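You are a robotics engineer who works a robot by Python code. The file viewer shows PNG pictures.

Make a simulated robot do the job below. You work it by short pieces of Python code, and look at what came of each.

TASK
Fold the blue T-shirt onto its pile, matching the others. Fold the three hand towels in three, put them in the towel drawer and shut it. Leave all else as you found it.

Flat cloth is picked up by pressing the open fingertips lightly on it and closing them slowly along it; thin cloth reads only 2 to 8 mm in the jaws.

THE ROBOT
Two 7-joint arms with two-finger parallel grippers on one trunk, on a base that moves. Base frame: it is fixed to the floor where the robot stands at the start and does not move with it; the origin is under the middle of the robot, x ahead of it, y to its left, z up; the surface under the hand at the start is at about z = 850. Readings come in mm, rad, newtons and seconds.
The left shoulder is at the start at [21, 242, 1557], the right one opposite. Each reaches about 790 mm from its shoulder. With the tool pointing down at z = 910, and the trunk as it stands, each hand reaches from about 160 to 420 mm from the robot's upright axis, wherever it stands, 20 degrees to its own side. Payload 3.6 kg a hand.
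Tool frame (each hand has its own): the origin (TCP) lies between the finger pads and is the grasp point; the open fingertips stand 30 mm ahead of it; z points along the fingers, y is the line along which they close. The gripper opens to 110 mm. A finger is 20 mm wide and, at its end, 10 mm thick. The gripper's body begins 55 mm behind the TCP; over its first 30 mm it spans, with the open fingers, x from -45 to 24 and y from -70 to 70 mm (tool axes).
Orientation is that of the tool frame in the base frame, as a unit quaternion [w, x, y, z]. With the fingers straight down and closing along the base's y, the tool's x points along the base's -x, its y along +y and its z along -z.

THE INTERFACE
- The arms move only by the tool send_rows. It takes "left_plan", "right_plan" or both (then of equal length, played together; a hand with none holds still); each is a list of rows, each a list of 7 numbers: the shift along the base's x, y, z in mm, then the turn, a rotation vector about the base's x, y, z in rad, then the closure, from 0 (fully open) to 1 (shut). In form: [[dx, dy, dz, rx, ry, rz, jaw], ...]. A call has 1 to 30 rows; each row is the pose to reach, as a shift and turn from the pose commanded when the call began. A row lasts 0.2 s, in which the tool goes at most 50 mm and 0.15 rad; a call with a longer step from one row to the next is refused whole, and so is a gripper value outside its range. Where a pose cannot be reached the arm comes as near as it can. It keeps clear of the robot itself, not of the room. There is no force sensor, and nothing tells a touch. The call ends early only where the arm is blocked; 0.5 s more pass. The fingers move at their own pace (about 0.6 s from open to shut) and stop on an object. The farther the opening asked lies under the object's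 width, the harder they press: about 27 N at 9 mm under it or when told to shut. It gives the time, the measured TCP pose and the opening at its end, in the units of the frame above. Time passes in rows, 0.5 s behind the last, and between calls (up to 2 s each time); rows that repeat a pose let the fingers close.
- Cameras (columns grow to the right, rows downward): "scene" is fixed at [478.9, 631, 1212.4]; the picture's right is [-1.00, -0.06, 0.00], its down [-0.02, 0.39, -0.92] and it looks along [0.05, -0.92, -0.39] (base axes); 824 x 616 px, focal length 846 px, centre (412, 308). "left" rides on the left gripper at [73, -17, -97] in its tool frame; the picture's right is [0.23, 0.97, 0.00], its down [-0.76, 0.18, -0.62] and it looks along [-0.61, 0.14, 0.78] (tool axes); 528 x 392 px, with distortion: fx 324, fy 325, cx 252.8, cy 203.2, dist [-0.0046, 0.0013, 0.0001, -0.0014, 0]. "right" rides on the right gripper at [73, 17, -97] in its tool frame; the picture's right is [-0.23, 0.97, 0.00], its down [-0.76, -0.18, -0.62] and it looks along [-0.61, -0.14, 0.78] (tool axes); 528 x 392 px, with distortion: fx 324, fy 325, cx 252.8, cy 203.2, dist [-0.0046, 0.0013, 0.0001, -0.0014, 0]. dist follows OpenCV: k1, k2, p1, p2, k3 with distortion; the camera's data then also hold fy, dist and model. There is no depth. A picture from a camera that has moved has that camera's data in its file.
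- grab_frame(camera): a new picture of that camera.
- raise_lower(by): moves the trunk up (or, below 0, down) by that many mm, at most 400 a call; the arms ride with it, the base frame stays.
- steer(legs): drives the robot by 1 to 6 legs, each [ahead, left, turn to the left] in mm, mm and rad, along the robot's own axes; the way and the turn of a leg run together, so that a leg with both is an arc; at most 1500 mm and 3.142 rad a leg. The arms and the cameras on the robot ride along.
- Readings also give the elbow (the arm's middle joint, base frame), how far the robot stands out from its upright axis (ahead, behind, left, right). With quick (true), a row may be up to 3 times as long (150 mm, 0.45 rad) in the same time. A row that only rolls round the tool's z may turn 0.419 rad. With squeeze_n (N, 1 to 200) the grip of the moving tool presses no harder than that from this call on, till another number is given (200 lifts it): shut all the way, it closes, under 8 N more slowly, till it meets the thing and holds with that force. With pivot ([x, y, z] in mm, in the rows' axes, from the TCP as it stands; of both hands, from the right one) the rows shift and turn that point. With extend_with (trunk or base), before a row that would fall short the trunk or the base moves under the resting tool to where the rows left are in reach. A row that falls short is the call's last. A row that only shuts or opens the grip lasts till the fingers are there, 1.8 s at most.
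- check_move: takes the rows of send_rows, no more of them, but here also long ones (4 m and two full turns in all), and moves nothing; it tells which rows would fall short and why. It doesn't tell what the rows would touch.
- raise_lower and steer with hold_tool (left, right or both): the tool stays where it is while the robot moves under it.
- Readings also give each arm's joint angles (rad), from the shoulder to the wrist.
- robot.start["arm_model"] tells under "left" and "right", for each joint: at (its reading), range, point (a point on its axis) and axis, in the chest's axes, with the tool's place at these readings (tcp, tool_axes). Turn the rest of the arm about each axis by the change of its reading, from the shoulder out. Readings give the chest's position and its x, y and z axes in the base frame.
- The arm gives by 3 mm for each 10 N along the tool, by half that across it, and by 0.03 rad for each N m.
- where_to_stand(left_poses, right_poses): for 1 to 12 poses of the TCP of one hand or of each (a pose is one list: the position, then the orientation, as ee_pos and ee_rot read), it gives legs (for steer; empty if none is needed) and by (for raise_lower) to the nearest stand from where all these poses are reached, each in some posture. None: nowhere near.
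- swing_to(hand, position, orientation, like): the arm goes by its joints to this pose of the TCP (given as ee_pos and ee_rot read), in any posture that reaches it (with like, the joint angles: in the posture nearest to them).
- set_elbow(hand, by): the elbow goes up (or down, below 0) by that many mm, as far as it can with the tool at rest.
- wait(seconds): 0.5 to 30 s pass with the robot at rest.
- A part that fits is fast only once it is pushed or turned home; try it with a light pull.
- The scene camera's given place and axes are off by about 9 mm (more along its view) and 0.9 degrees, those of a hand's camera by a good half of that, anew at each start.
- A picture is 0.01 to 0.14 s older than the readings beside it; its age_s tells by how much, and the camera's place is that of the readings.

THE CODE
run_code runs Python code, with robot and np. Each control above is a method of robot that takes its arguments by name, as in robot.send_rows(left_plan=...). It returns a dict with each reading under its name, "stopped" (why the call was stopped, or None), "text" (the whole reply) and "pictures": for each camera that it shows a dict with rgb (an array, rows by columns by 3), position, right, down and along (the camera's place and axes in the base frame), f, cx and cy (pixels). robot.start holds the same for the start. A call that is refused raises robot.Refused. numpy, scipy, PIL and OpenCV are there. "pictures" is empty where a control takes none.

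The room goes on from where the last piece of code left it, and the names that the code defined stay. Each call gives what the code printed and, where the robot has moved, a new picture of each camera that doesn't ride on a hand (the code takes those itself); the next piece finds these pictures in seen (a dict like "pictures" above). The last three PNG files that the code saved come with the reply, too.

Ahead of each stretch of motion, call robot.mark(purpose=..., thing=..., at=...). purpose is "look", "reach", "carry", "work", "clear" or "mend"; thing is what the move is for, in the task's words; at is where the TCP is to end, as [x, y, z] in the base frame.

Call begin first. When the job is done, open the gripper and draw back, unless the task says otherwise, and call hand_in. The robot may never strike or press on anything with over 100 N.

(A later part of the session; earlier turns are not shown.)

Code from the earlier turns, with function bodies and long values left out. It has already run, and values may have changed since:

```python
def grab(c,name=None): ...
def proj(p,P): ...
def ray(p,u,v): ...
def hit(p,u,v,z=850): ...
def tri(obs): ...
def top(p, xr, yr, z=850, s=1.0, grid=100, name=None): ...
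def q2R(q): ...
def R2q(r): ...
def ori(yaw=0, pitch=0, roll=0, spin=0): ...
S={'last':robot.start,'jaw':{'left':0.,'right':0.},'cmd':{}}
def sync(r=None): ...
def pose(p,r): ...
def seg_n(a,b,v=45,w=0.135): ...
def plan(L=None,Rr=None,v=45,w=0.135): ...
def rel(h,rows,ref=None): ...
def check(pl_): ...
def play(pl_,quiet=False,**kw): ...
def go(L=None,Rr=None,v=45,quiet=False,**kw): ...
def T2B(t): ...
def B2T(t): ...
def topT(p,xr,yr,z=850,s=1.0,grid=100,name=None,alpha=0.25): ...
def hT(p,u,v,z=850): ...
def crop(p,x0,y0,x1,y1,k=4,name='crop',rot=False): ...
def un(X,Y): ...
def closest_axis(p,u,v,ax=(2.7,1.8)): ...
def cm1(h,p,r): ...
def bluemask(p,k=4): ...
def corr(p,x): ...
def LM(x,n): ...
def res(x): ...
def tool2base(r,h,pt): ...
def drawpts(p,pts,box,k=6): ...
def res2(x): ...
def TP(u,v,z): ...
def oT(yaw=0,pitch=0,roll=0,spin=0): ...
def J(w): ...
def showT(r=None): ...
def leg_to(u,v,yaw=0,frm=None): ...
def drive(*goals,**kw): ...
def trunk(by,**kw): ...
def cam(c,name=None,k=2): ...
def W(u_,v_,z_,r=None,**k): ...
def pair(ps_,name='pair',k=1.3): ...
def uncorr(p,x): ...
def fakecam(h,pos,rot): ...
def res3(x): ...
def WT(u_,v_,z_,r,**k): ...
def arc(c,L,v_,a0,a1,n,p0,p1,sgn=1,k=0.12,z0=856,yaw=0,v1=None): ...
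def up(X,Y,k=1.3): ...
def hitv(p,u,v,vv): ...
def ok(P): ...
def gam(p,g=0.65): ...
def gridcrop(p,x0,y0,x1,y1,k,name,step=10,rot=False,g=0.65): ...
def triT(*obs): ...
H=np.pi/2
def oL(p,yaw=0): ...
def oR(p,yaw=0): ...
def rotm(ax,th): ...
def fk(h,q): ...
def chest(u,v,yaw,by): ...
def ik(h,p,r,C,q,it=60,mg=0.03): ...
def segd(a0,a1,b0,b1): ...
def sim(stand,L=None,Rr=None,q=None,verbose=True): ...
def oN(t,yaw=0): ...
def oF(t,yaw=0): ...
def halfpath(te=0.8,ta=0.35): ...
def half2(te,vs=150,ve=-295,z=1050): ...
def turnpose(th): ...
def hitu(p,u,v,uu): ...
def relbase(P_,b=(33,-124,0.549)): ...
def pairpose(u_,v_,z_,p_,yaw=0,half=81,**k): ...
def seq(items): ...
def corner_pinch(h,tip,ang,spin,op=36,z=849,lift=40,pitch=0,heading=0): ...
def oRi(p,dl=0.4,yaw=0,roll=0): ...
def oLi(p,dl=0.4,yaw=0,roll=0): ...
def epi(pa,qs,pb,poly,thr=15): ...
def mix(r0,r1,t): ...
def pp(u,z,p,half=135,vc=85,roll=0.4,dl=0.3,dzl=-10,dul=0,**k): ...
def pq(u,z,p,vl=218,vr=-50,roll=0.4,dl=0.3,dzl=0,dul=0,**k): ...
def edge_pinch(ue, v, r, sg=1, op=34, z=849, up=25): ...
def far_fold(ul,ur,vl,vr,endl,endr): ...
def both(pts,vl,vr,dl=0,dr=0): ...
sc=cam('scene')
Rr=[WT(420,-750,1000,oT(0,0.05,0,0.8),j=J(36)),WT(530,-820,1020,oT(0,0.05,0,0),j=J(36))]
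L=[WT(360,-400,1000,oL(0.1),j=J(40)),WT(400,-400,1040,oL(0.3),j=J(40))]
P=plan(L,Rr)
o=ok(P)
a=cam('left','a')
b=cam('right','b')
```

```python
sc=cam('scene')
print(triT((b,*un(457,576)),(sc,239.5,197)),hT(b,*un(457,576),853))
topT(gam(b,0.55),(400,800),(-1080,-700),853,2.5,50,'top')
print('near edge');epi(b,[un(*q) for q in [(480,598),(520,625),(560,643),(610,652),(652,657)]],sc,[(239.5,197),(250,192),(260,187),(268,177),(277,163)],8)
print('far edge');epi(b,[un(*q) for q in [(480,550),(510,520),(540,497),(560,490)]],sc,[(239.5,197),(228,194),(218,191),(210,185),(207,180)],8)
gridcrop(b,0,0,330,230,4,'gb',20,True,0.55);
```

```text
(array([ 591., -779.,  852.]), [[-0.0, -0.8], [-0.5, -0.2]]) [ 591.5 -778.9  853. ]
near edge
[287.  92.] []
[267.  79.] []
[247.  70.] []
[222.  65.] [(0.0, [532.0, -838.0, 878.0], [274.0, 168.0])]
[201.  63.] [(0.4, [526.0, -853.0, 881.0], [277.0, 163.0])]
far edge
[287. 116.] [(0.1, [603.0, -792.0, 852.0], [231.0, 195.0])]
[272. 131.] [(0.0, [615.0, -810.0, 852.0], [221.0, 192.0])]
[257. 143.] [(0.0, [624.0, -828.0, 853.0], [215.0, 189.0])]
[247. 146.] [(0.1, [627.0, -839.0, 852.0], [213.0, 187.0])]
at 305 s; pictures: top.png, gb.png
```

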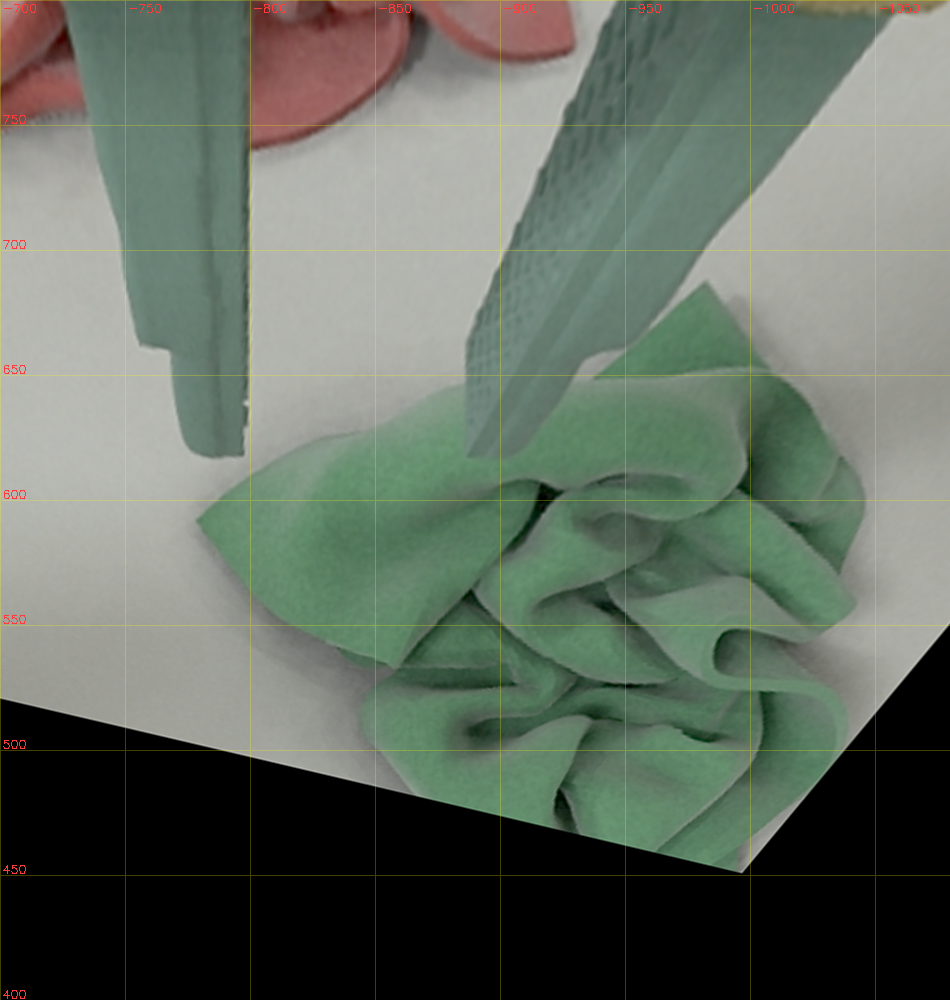

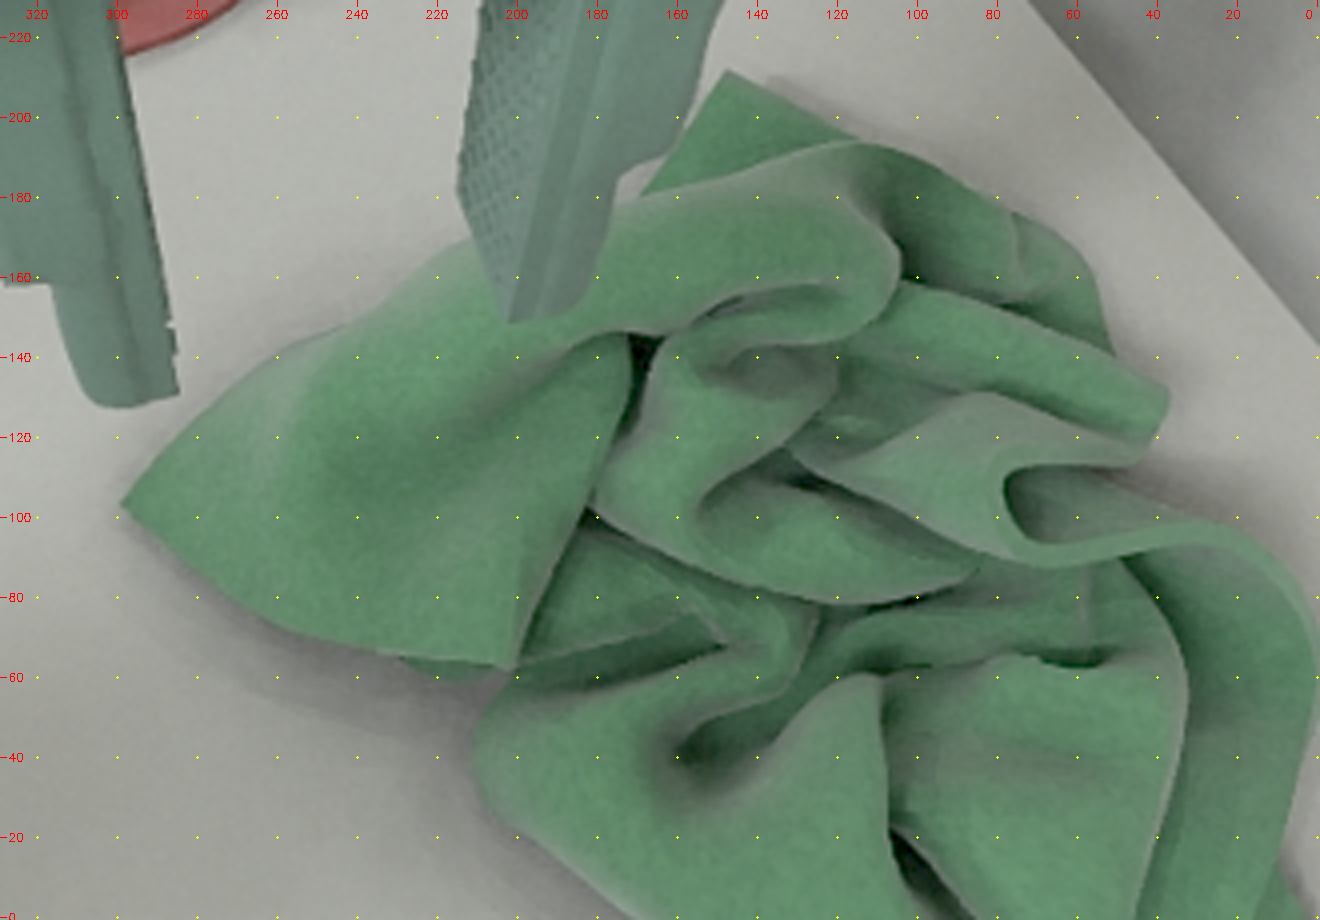

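```python
ang=np.radians(-96)
Rp=corner_pinch('right',(591,-779),ang,ang+H,op=32,z=849,lift=60)
Rp[0]=WT(588,-805,890,Rp[0]['r'],j=J(32),v=40)
P=plan(None,Rp);o=ok(P);print(o)
if o[0]:
    robot.mark(purpose='reach',thing='green hand towel',at=[float(x) for x in Rp[2]['p']])
    play(P)
b=cam('right','b');sc=cam('scene');crop(sc,160,60,345,210,5,'sc0');
```

```text
(True, 'every row is in reach')
t 309.5 stopped None | baseT [ -17. -556.] 0.005 chestT [  32. -558. 1209.] bow 0.129
   left [ 390.7 -398.4 1068.9] w 40.0 elbow [ 294. -125. 1164.] [ 1.48  0.74 -1.16  2.3   2.17 -2.33  0.74]
   right [ 586.2 -817.6  939.4] w 0.0 elbow [ 323. -940. 1140.] [ 1.43  0.56 -1.32  1.12  1.93 -1.9   1.25]
at 309 s; pictures: scene, b.png, sc0.png
```

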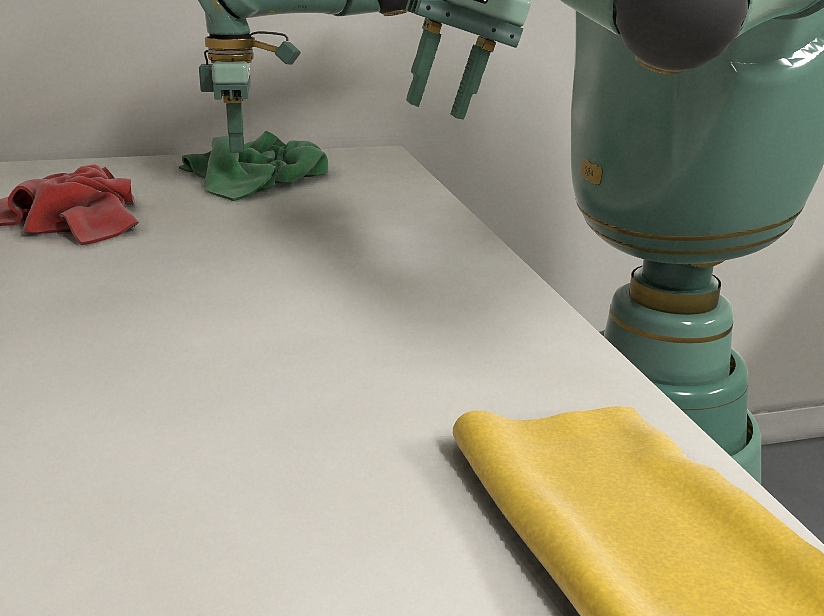

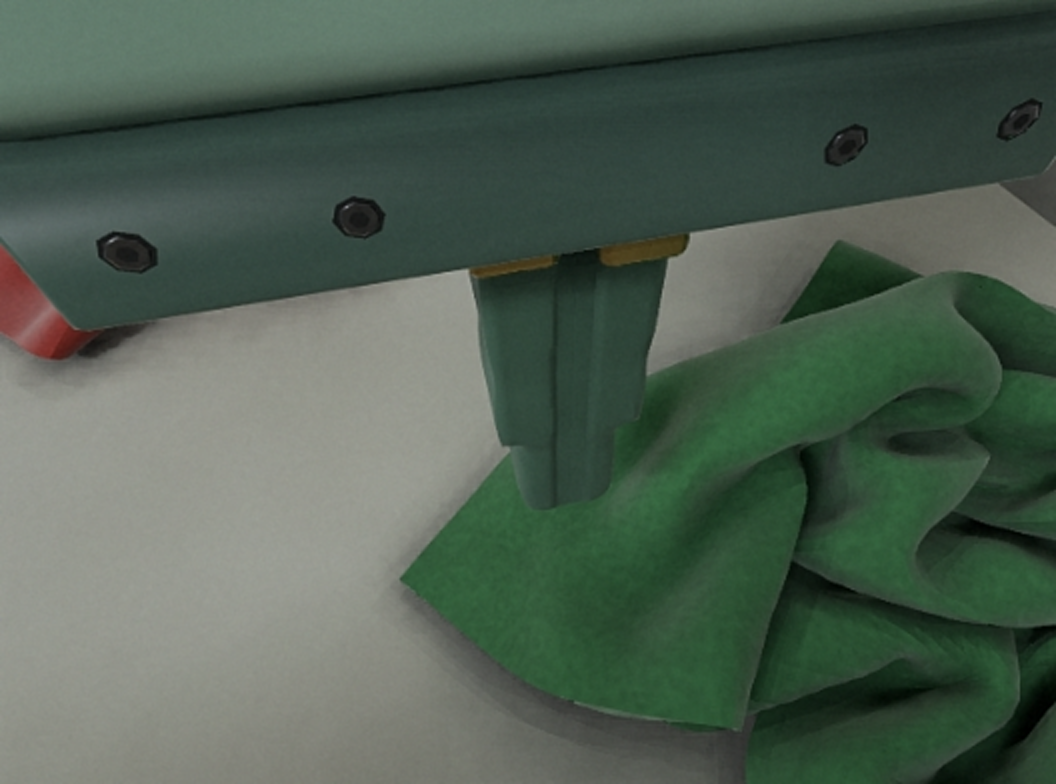

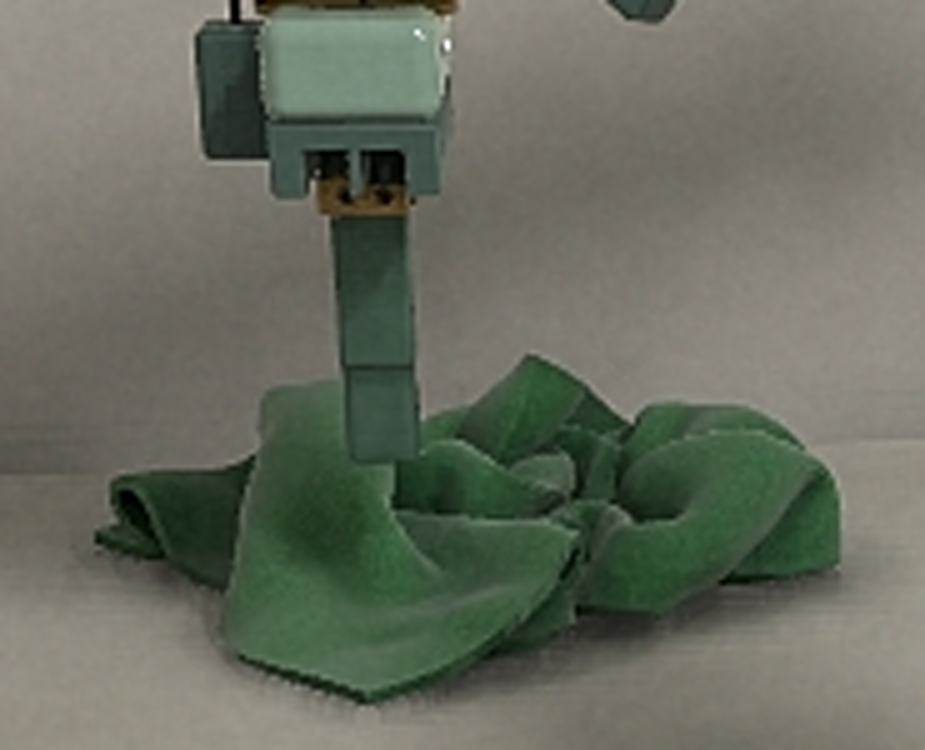

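```python
print(triT((b,*un(400,579)),(sc,160+368/5,60+698/5)),hT(b,*un(400,579),853))
print(hT(b,*un(505,455),853),hT(b,*un(490,665),856))
topT(gam(b,0.55),(500,700),(-920,-720),853,4,20,'top');
```

```text
(array([ 601., -769.,  852.]), [[-0.2, -1.7], [-0.7, -0.2]]) [ 601.1 -768.9  853. ]
[ 632.6 -812.2  853. ] [ 567.1 -788.2  856. ]
at 309 s; pictures: top.png
```

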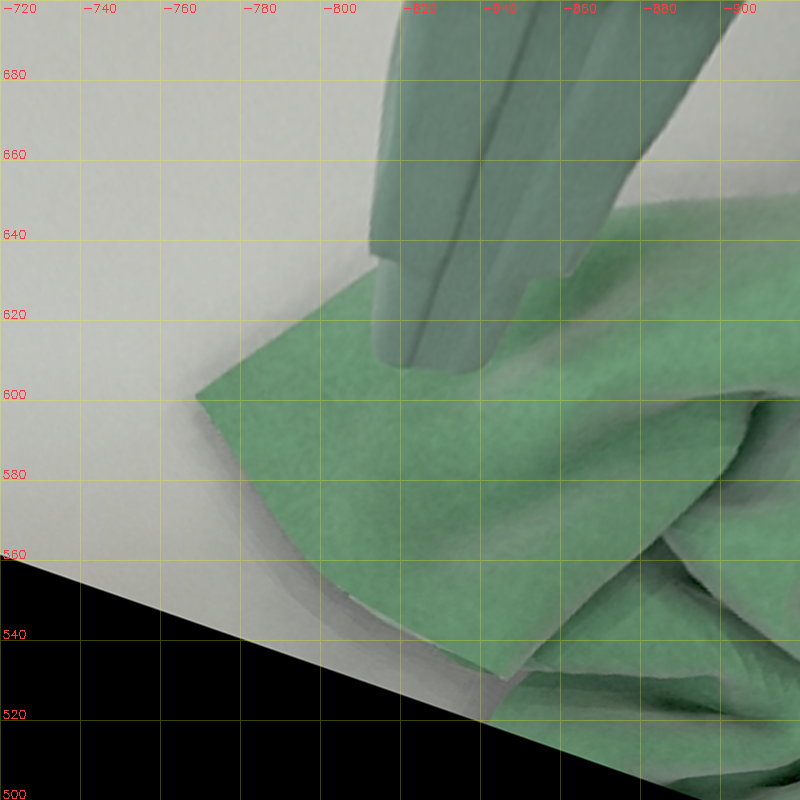

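```python
ang=np.radians(-100);d=np.array([np.cos(ang),np.sin(ang)])
Rp=corner_pinch('right',np.array([601,-769])+4*d,ang,ang+H,op=38,z=847,lift=50)
P=plan(None,Rp);o=ok(P);print(o)
if o[0]:
    robot.mark(purpose='mend',thing='green hand towel',at=[float(x) for x in Rp[2]['p']])
    go(None,Rp[:4]);b0=cam('right','b0')
    if S['last']['right_gripper_width']>1.5: go(None,Rp[4:])
b=cam('right','b');sc=cam('scene');crop(sc,160,60,345,210,5,'sc0');
```

```text
(True, 'every row is in reach')
  off right [-0.4  3.3  6.2] 0.008
t 312.0 stopped None | baseT [ -17. -556.] 0.005 chestT [  31. -557. 1209.] bow 0.128
   left [ 390.1 -397.7 1068.8] w 40.0 elbow [ 294. -125. 1164.] [ 1.48  0.74 -1.16  2.3   2.17 -2.33  0.73]
   right [ 593.7 -810.   883.2] w 2.7 elbow [ 326. -918. 1113.] [ 1.35  0.48 -1.32  0.97  1.81 -1.75  1.19]
t 313.3 stopped None | baseT [ -17. -556.] 0.005 chestT [  32. -558. 1209.] bow 0.129
   left [ 391.  -398.4 1068.7] w 40.0 elbow [ 294. -125. 1164.] [ 1.48  0.74 -1.16  2.3   2.17 -2.33  0.73]
   right [ 591.8 -817.3  927.3] w 2.5 elbow [ 326. -933. 1133.] [ 1.41  0.53 -1.31  1.06  1.9  -1.87  1.28]
at 313 s; pictures: scene, b0.png, b.png, sc0.png
```

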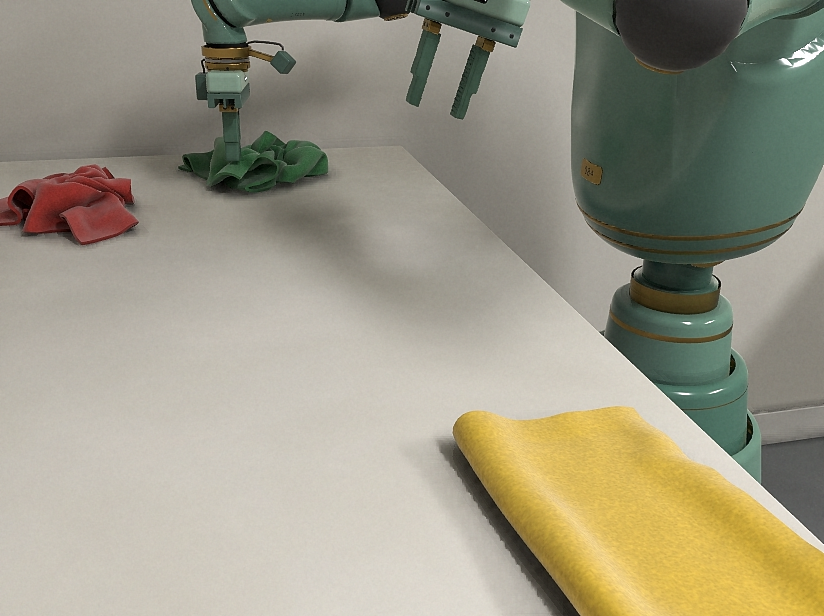

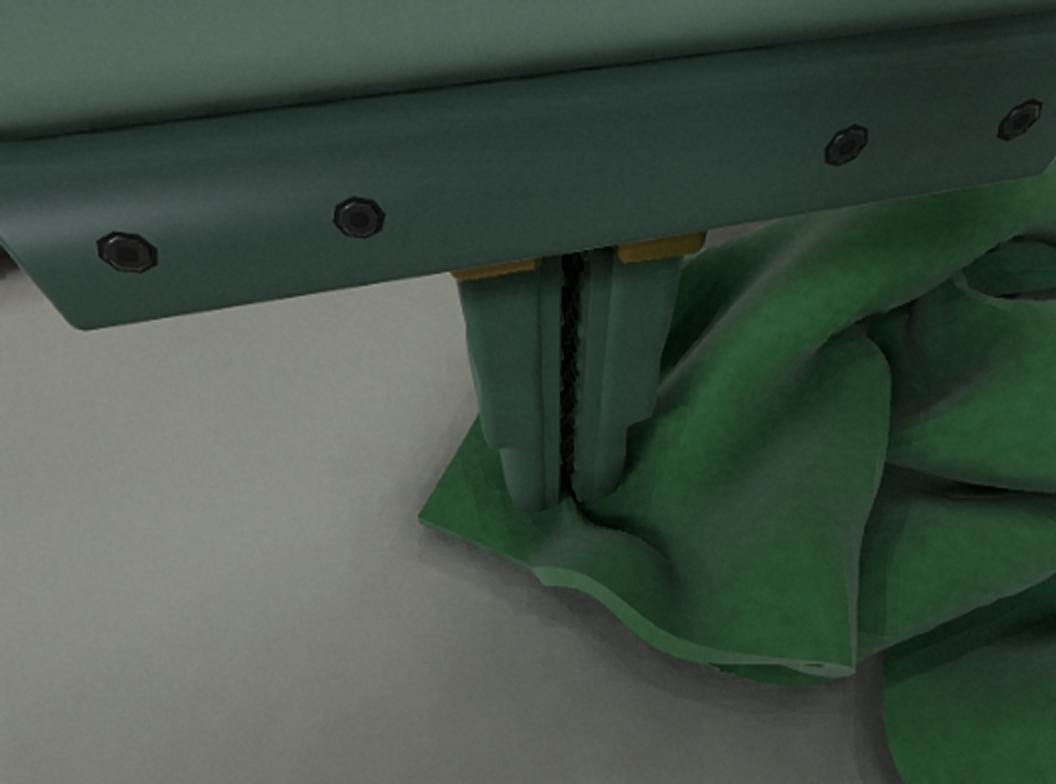

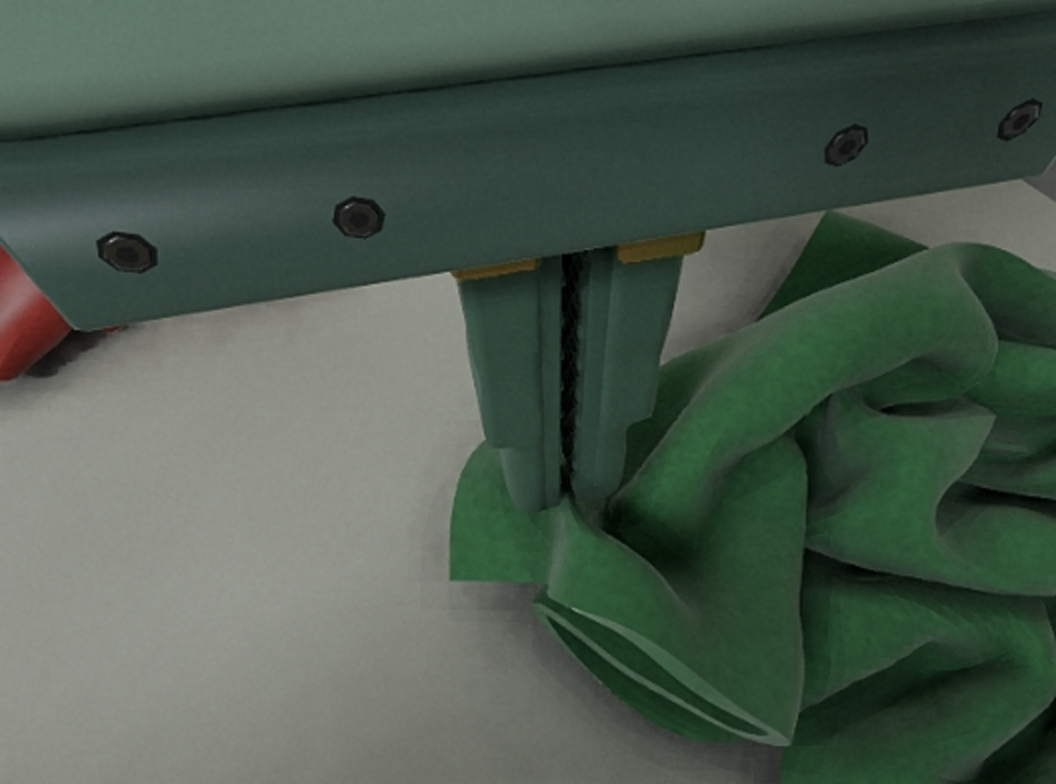

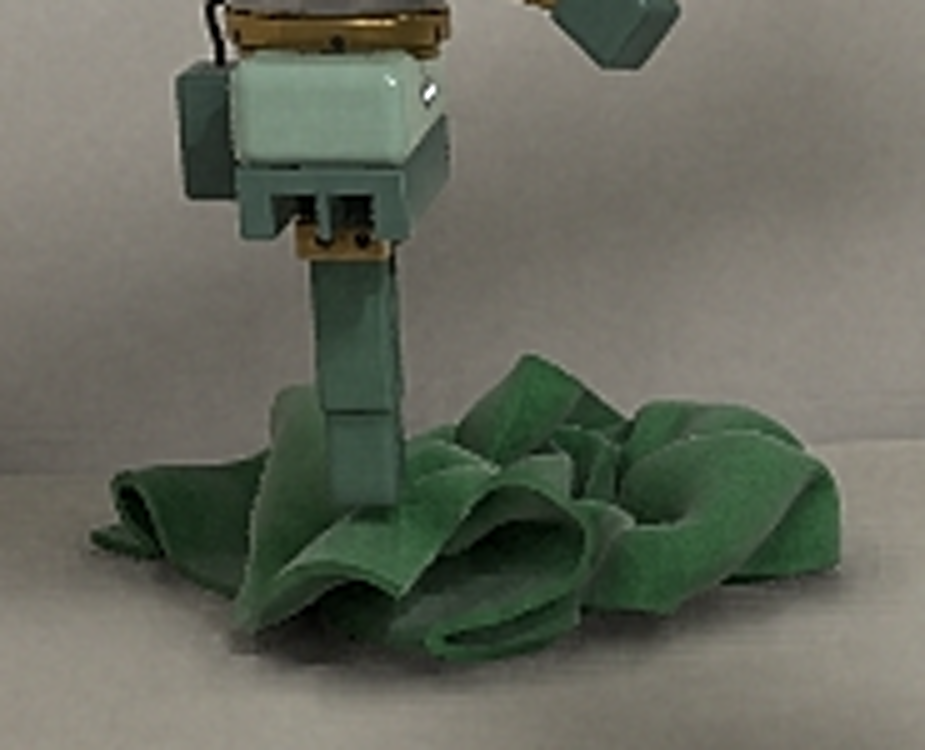

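```python
r0=S['cmd']['right'][1];r1=oT(-0.5,0.75,0.2,H-0.3);l0=S['cmd']['left'][1];l1=oT(-0.45,1.45)
Rr=[WT(588,-805,1000,mix(r0,r1,0.2),v=25),WT(580,-750,1200,mix(r0,r1,0.6),v=35),WT(570,-690,1380,r1,v=30)]
L=[WT(420,-420,1060,mix(l0,l1,0.25)),WT(450,-460,1090,mix(l0,l1,0.65),j=J(46)),WT(470,-510,1110,l1,j=J(46))]
P=plan(L,Rr);o=ok(P);print(o,len(P['left']))
if o[0]:
    robot.mark(purpose='carry',thing='green hand towel',at=[float(x) for x in Rr[-1]['p']])
    play(P)
a=cam('left','a');b=cam('right','b')
```

```text
(True, 'every row is in reach') 18
t 317.5 stopped None | baseT [ -17. -556.] 0.005 chestT [  32. -558. 1210.] bow 0.129
   left [ 443.6 -495.4 1113.6] w 46.1 elbow [ 187. -213.  945.] [ 0.54  0.4  -0.71  2.47  0.32 -1.38  0.98]
   right [ 550.  -684.7 1401.4] w 2.3 elbow [ 317. -862. 1363.] [ 2.2   0.29 -1.17  1.28  2.09 -2.47  0.94]
at 318 s; pictures: scene, a.png, b.png
```

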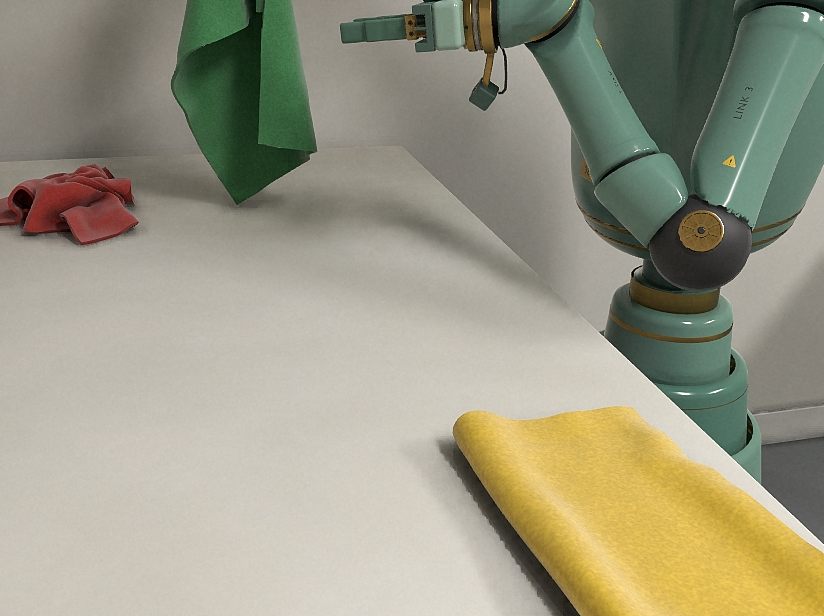

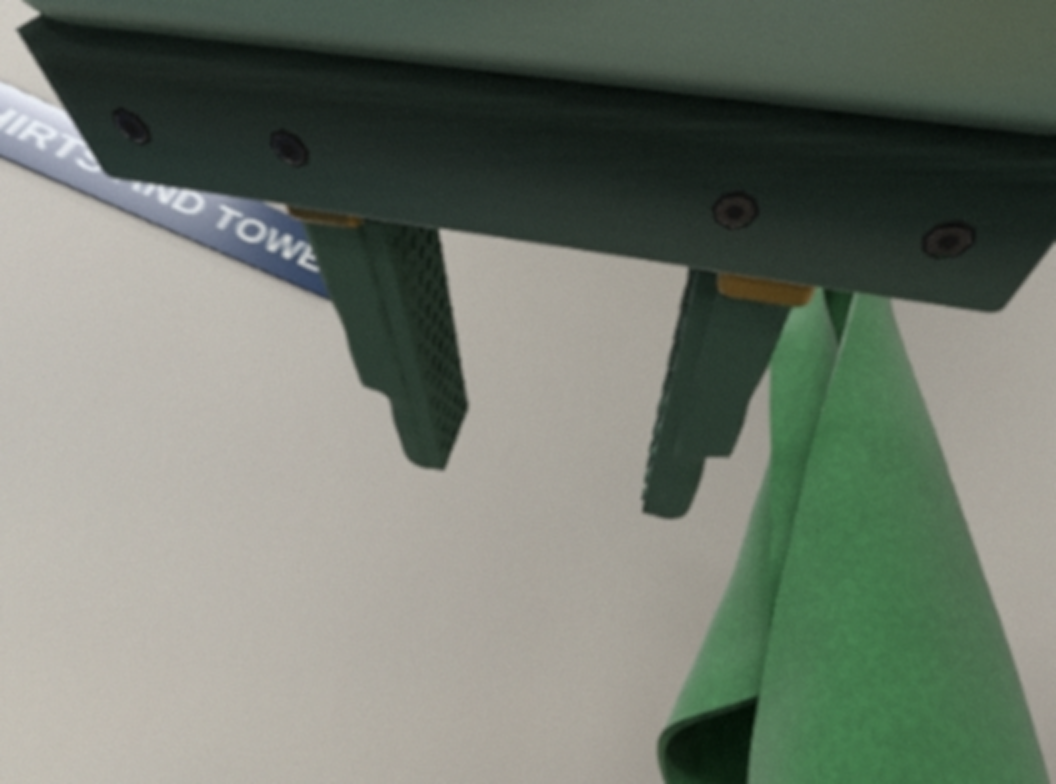

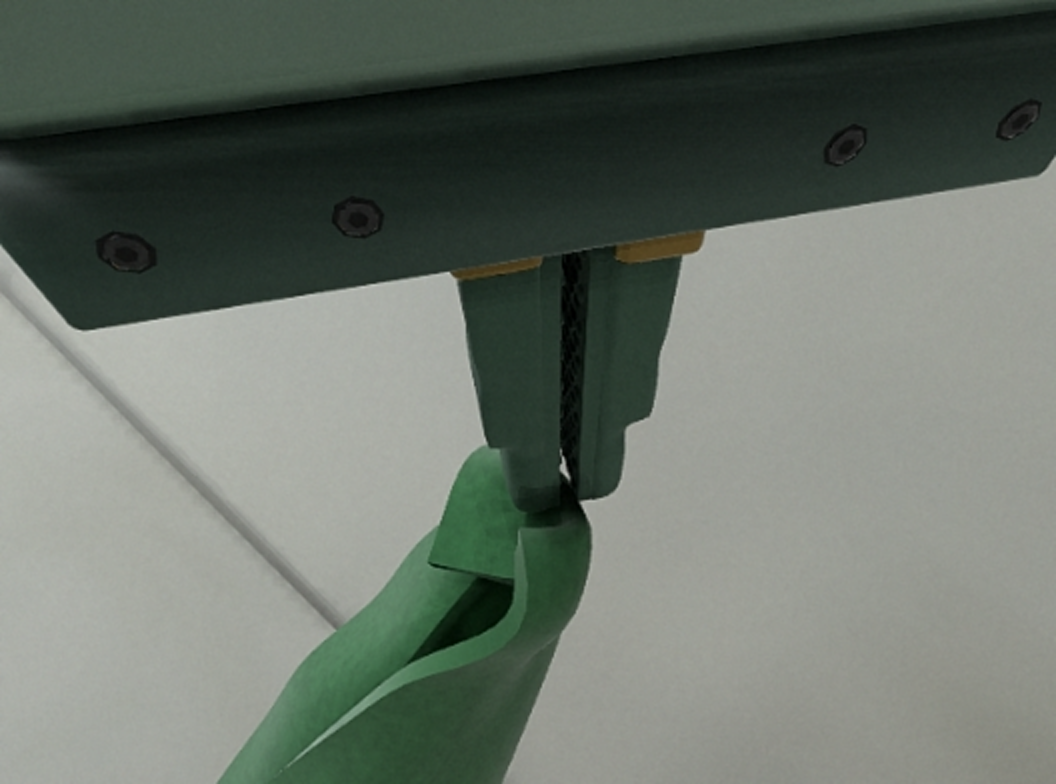

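```python
robot.mark(purpose='carry',thing='green hand towel',at=[float(x) for x in TP(430,-380,1400)])
drive((-150,-250,0))
a=cam('left','a');b=cam('right','b');sc=cam('scene');crop(gam(sc,0.7),260,0,560,300,4,'sc0');
```

```text
t 320.9 stopped None | baseT [-146. -254.] -0.002 chestT [-100. -251. 1210.] bow 0.128
   left [ 311.3 -191.1 1113.6] w 46.1 elbow [ 58.  92. 945.] [ 0.54  0.4  -0.71  2.47  0.33 -1.38  0.98]
   right [ 417.2 -380.7 1401.4] w 2.3 elbow [ 183. -558. 1363.] [ 2.2   0.29 -1.17  1.29  2.09 -2.47  0.94]
at 322 s; pictures: scene, a.png, b.png, sc0.png
```

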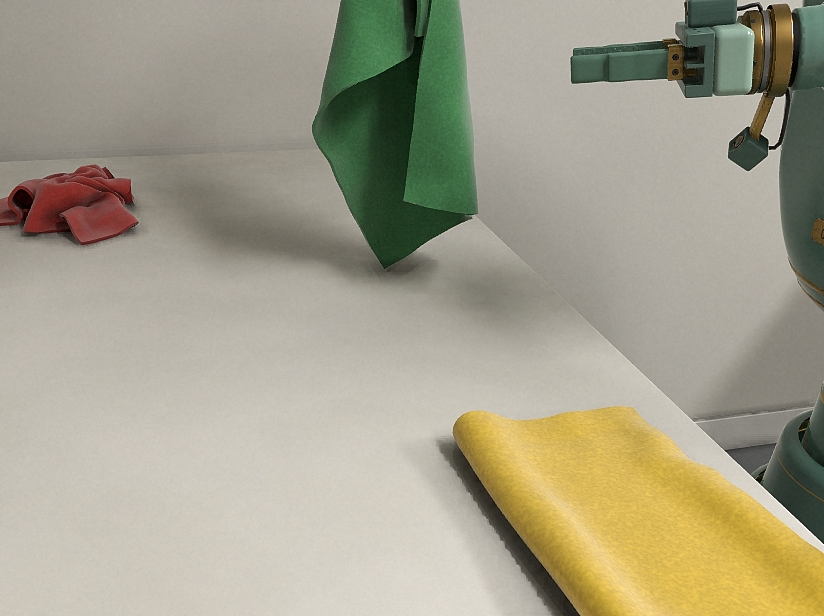

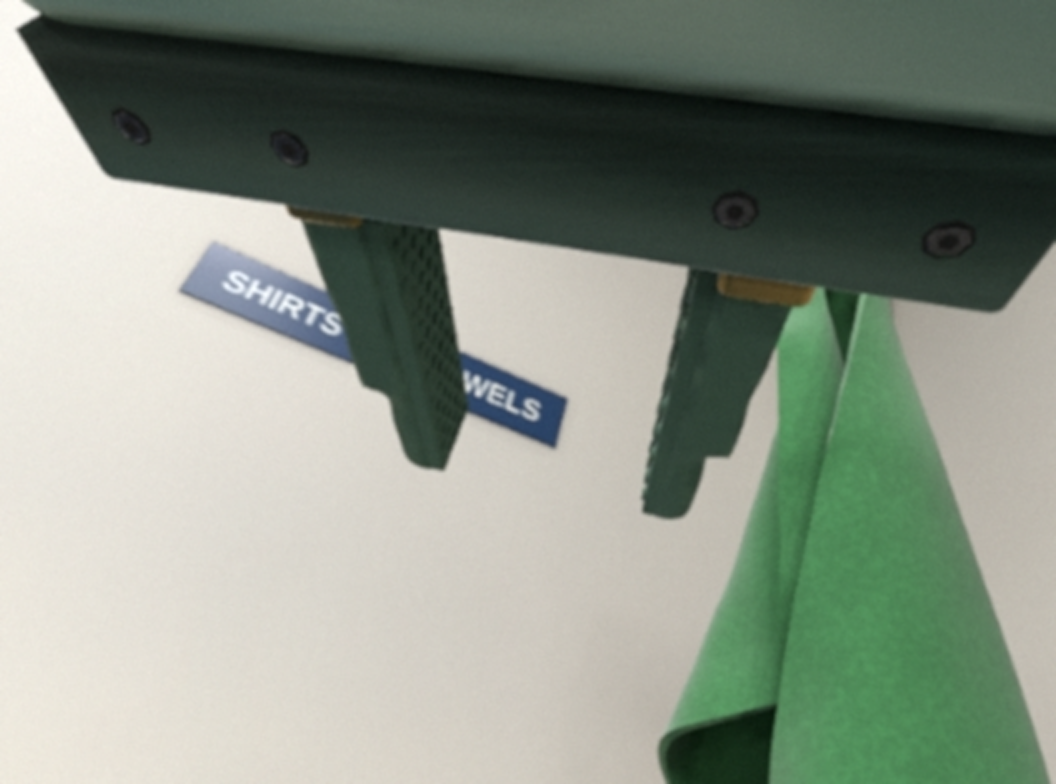

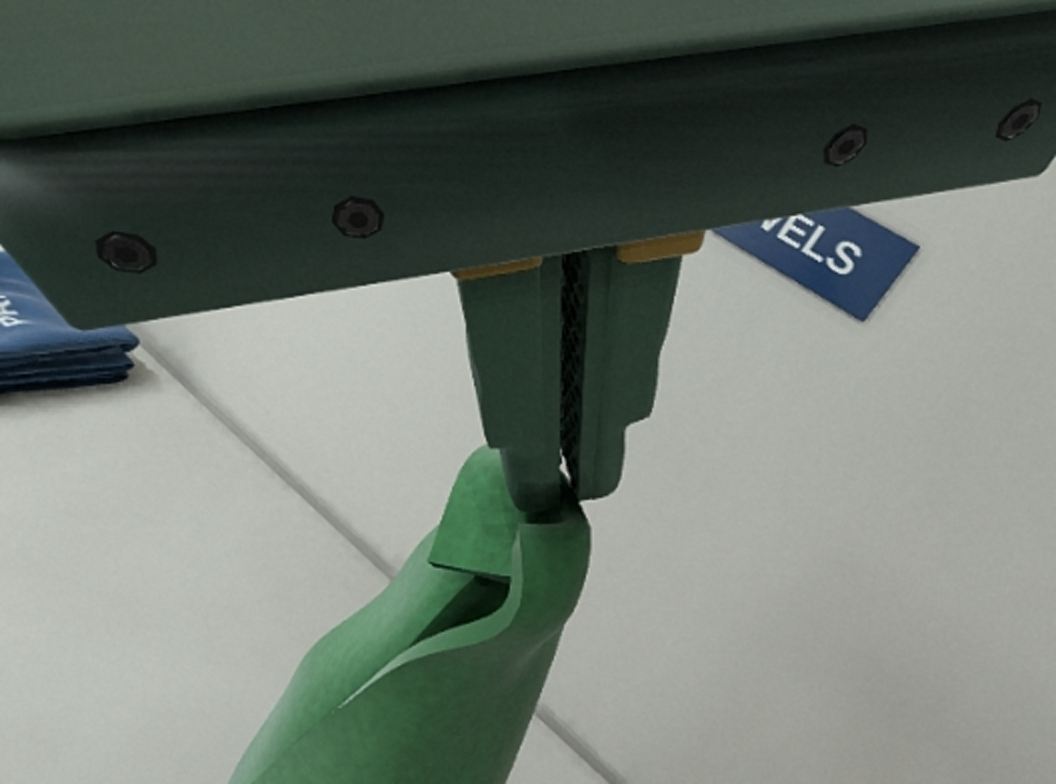

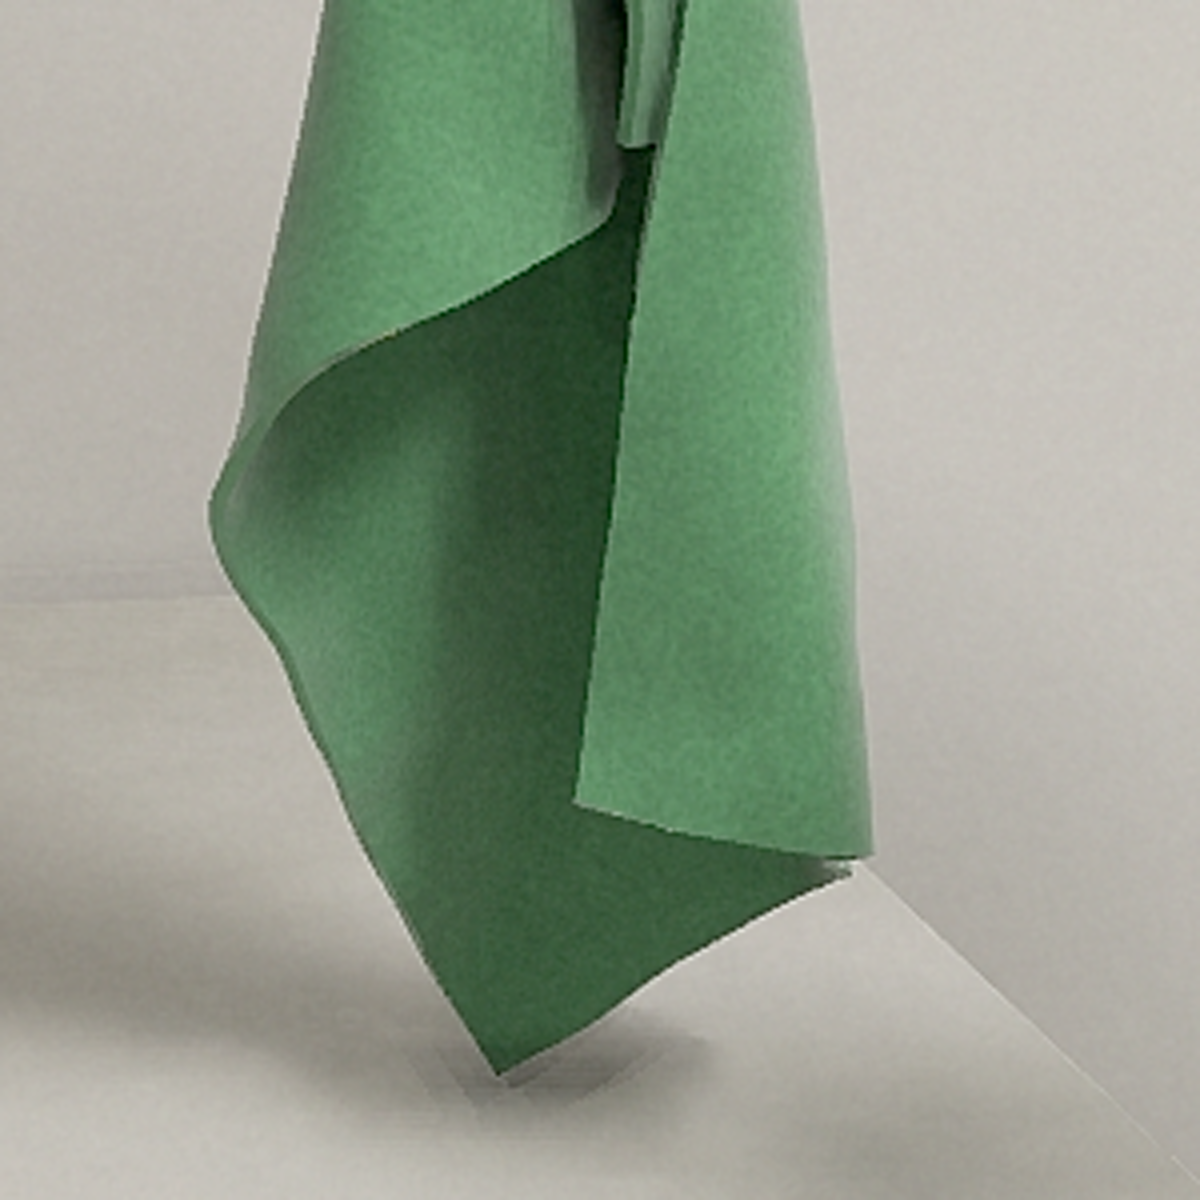

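```python
print(hitv(sc,415,36,-365),hitv(sc,404,200,-340))
Rr=[WT(445,-385,1385,oT(0.1,0.75,0.2,H),n=9)]
L=[WT(350,-265,1125,oT(-0.9,1.45),j=J(34),n=9)]
P=plan(L,Rr);o=ok(P);print(o,len(P['left']))
if o[0]:
    robot.mark(purpose='reach',thing='green hand towel',at=[float(x) for x in L[-1]['p']])
    play(P)
a=cam('left','a');b=cam('right','b');sc=cam('scene');crop(gam(sc,0.7),260,0,560,300,4,'sc0');
```

```text
[ 430. -365. 1120.] [ 446. -340.  965.]
(True, 'every row is in reach') 9
t 326.3 stopped None | baseT [-146. -254.] -0.002 chestT [-100. -252. 1210.] bow 0.128
   left [ 331.9 -242.3 1129.2] w 34.4 elbow [ 113.  136. 1009.] [ 0.83  0.55 -0.79  2.25  0.79 -0.9   0.68]
   right [ 426.  -393.5 1406.1] w 2.3 elbow [ 204. -577. 1306.] [ 1.96  0.33 -0.71  1.3   2.01 -2.38 -0.06]
at 327 s; pictures: scene, a.png, b.png, sc0.png
```

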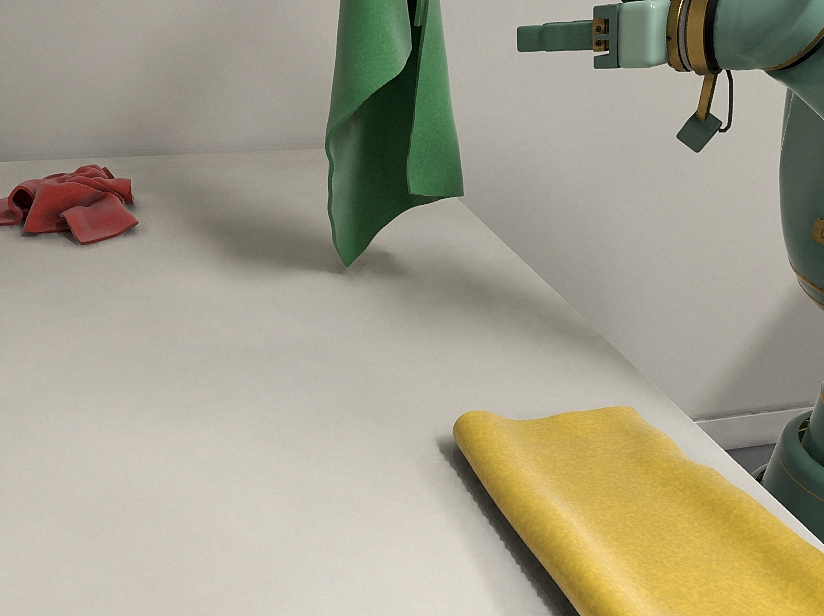

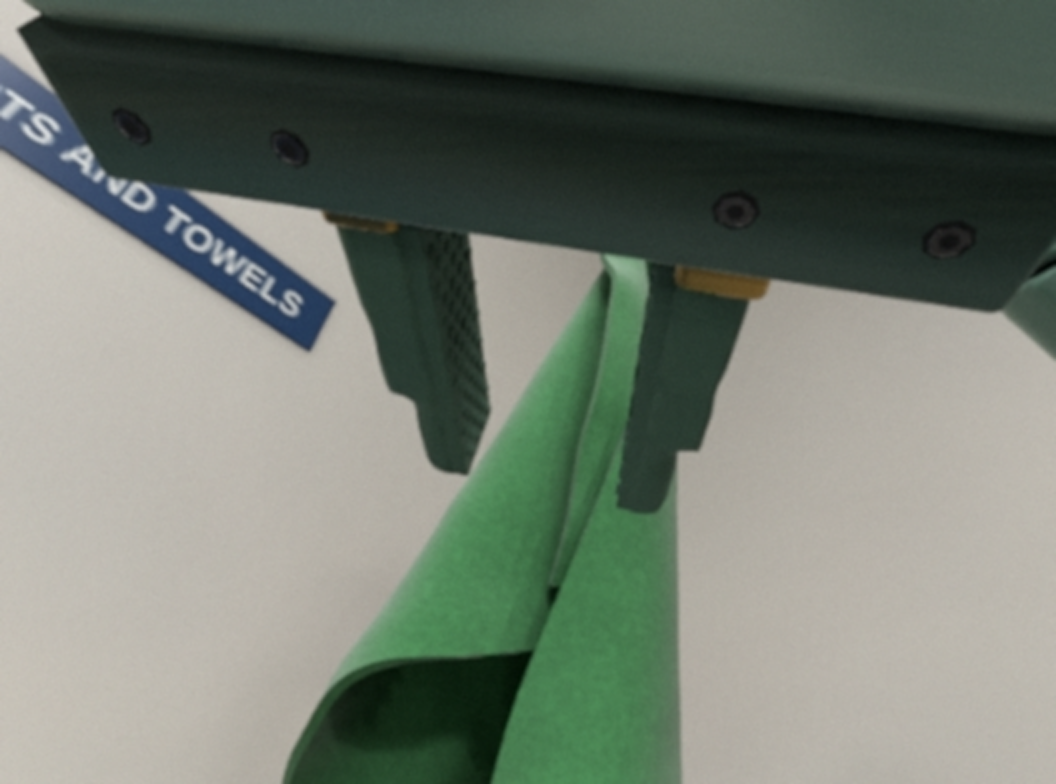

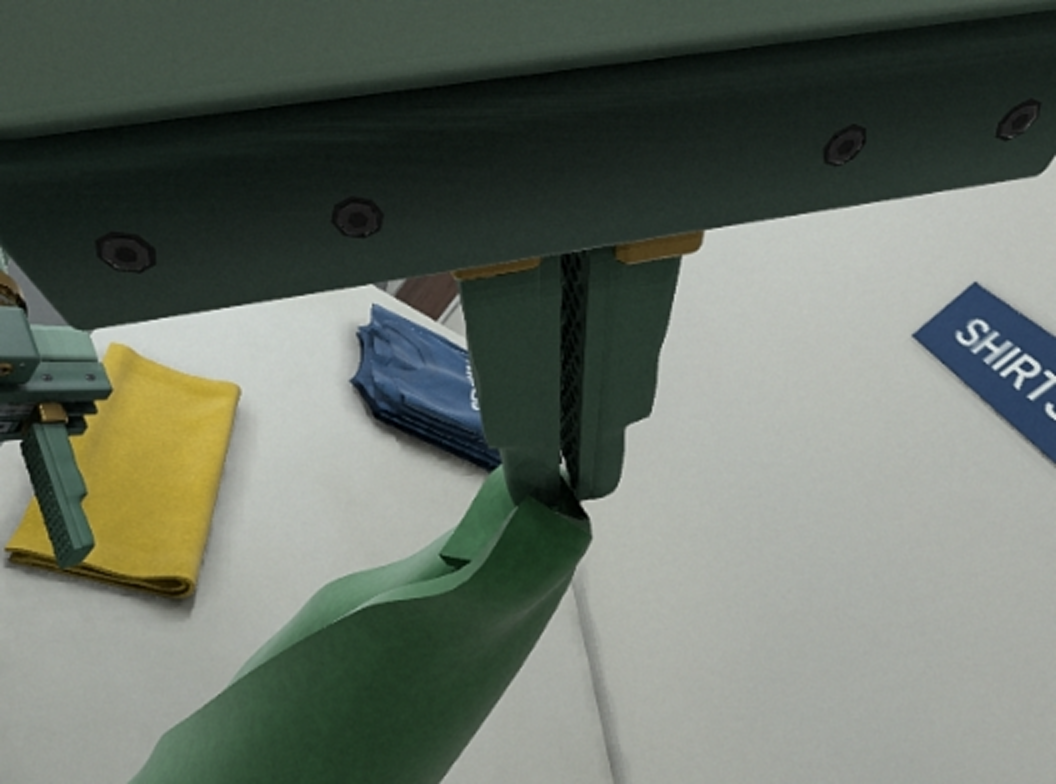

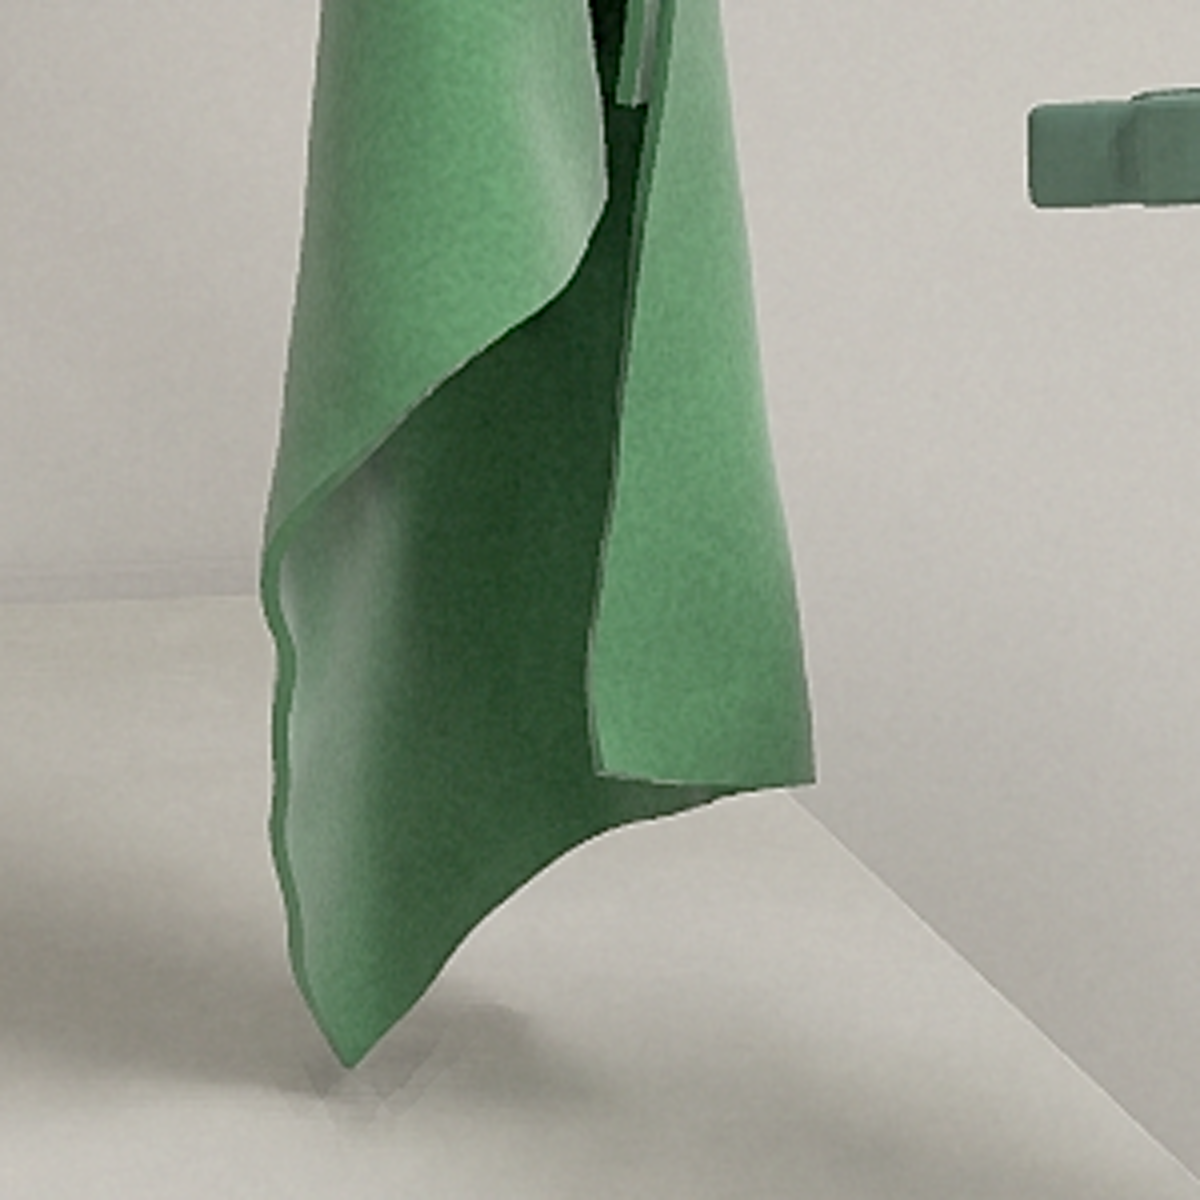

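```python
a=cam('left');b=cam('right','b');sc=cam('scene');gridcrop(sc,300,0,520,280,4,'gs',20);gridcrop(a,150,0,400,280,4,'ga',20,True);
```

```text
at 329 s; pictures: b.png, gs.png, ga.png
```

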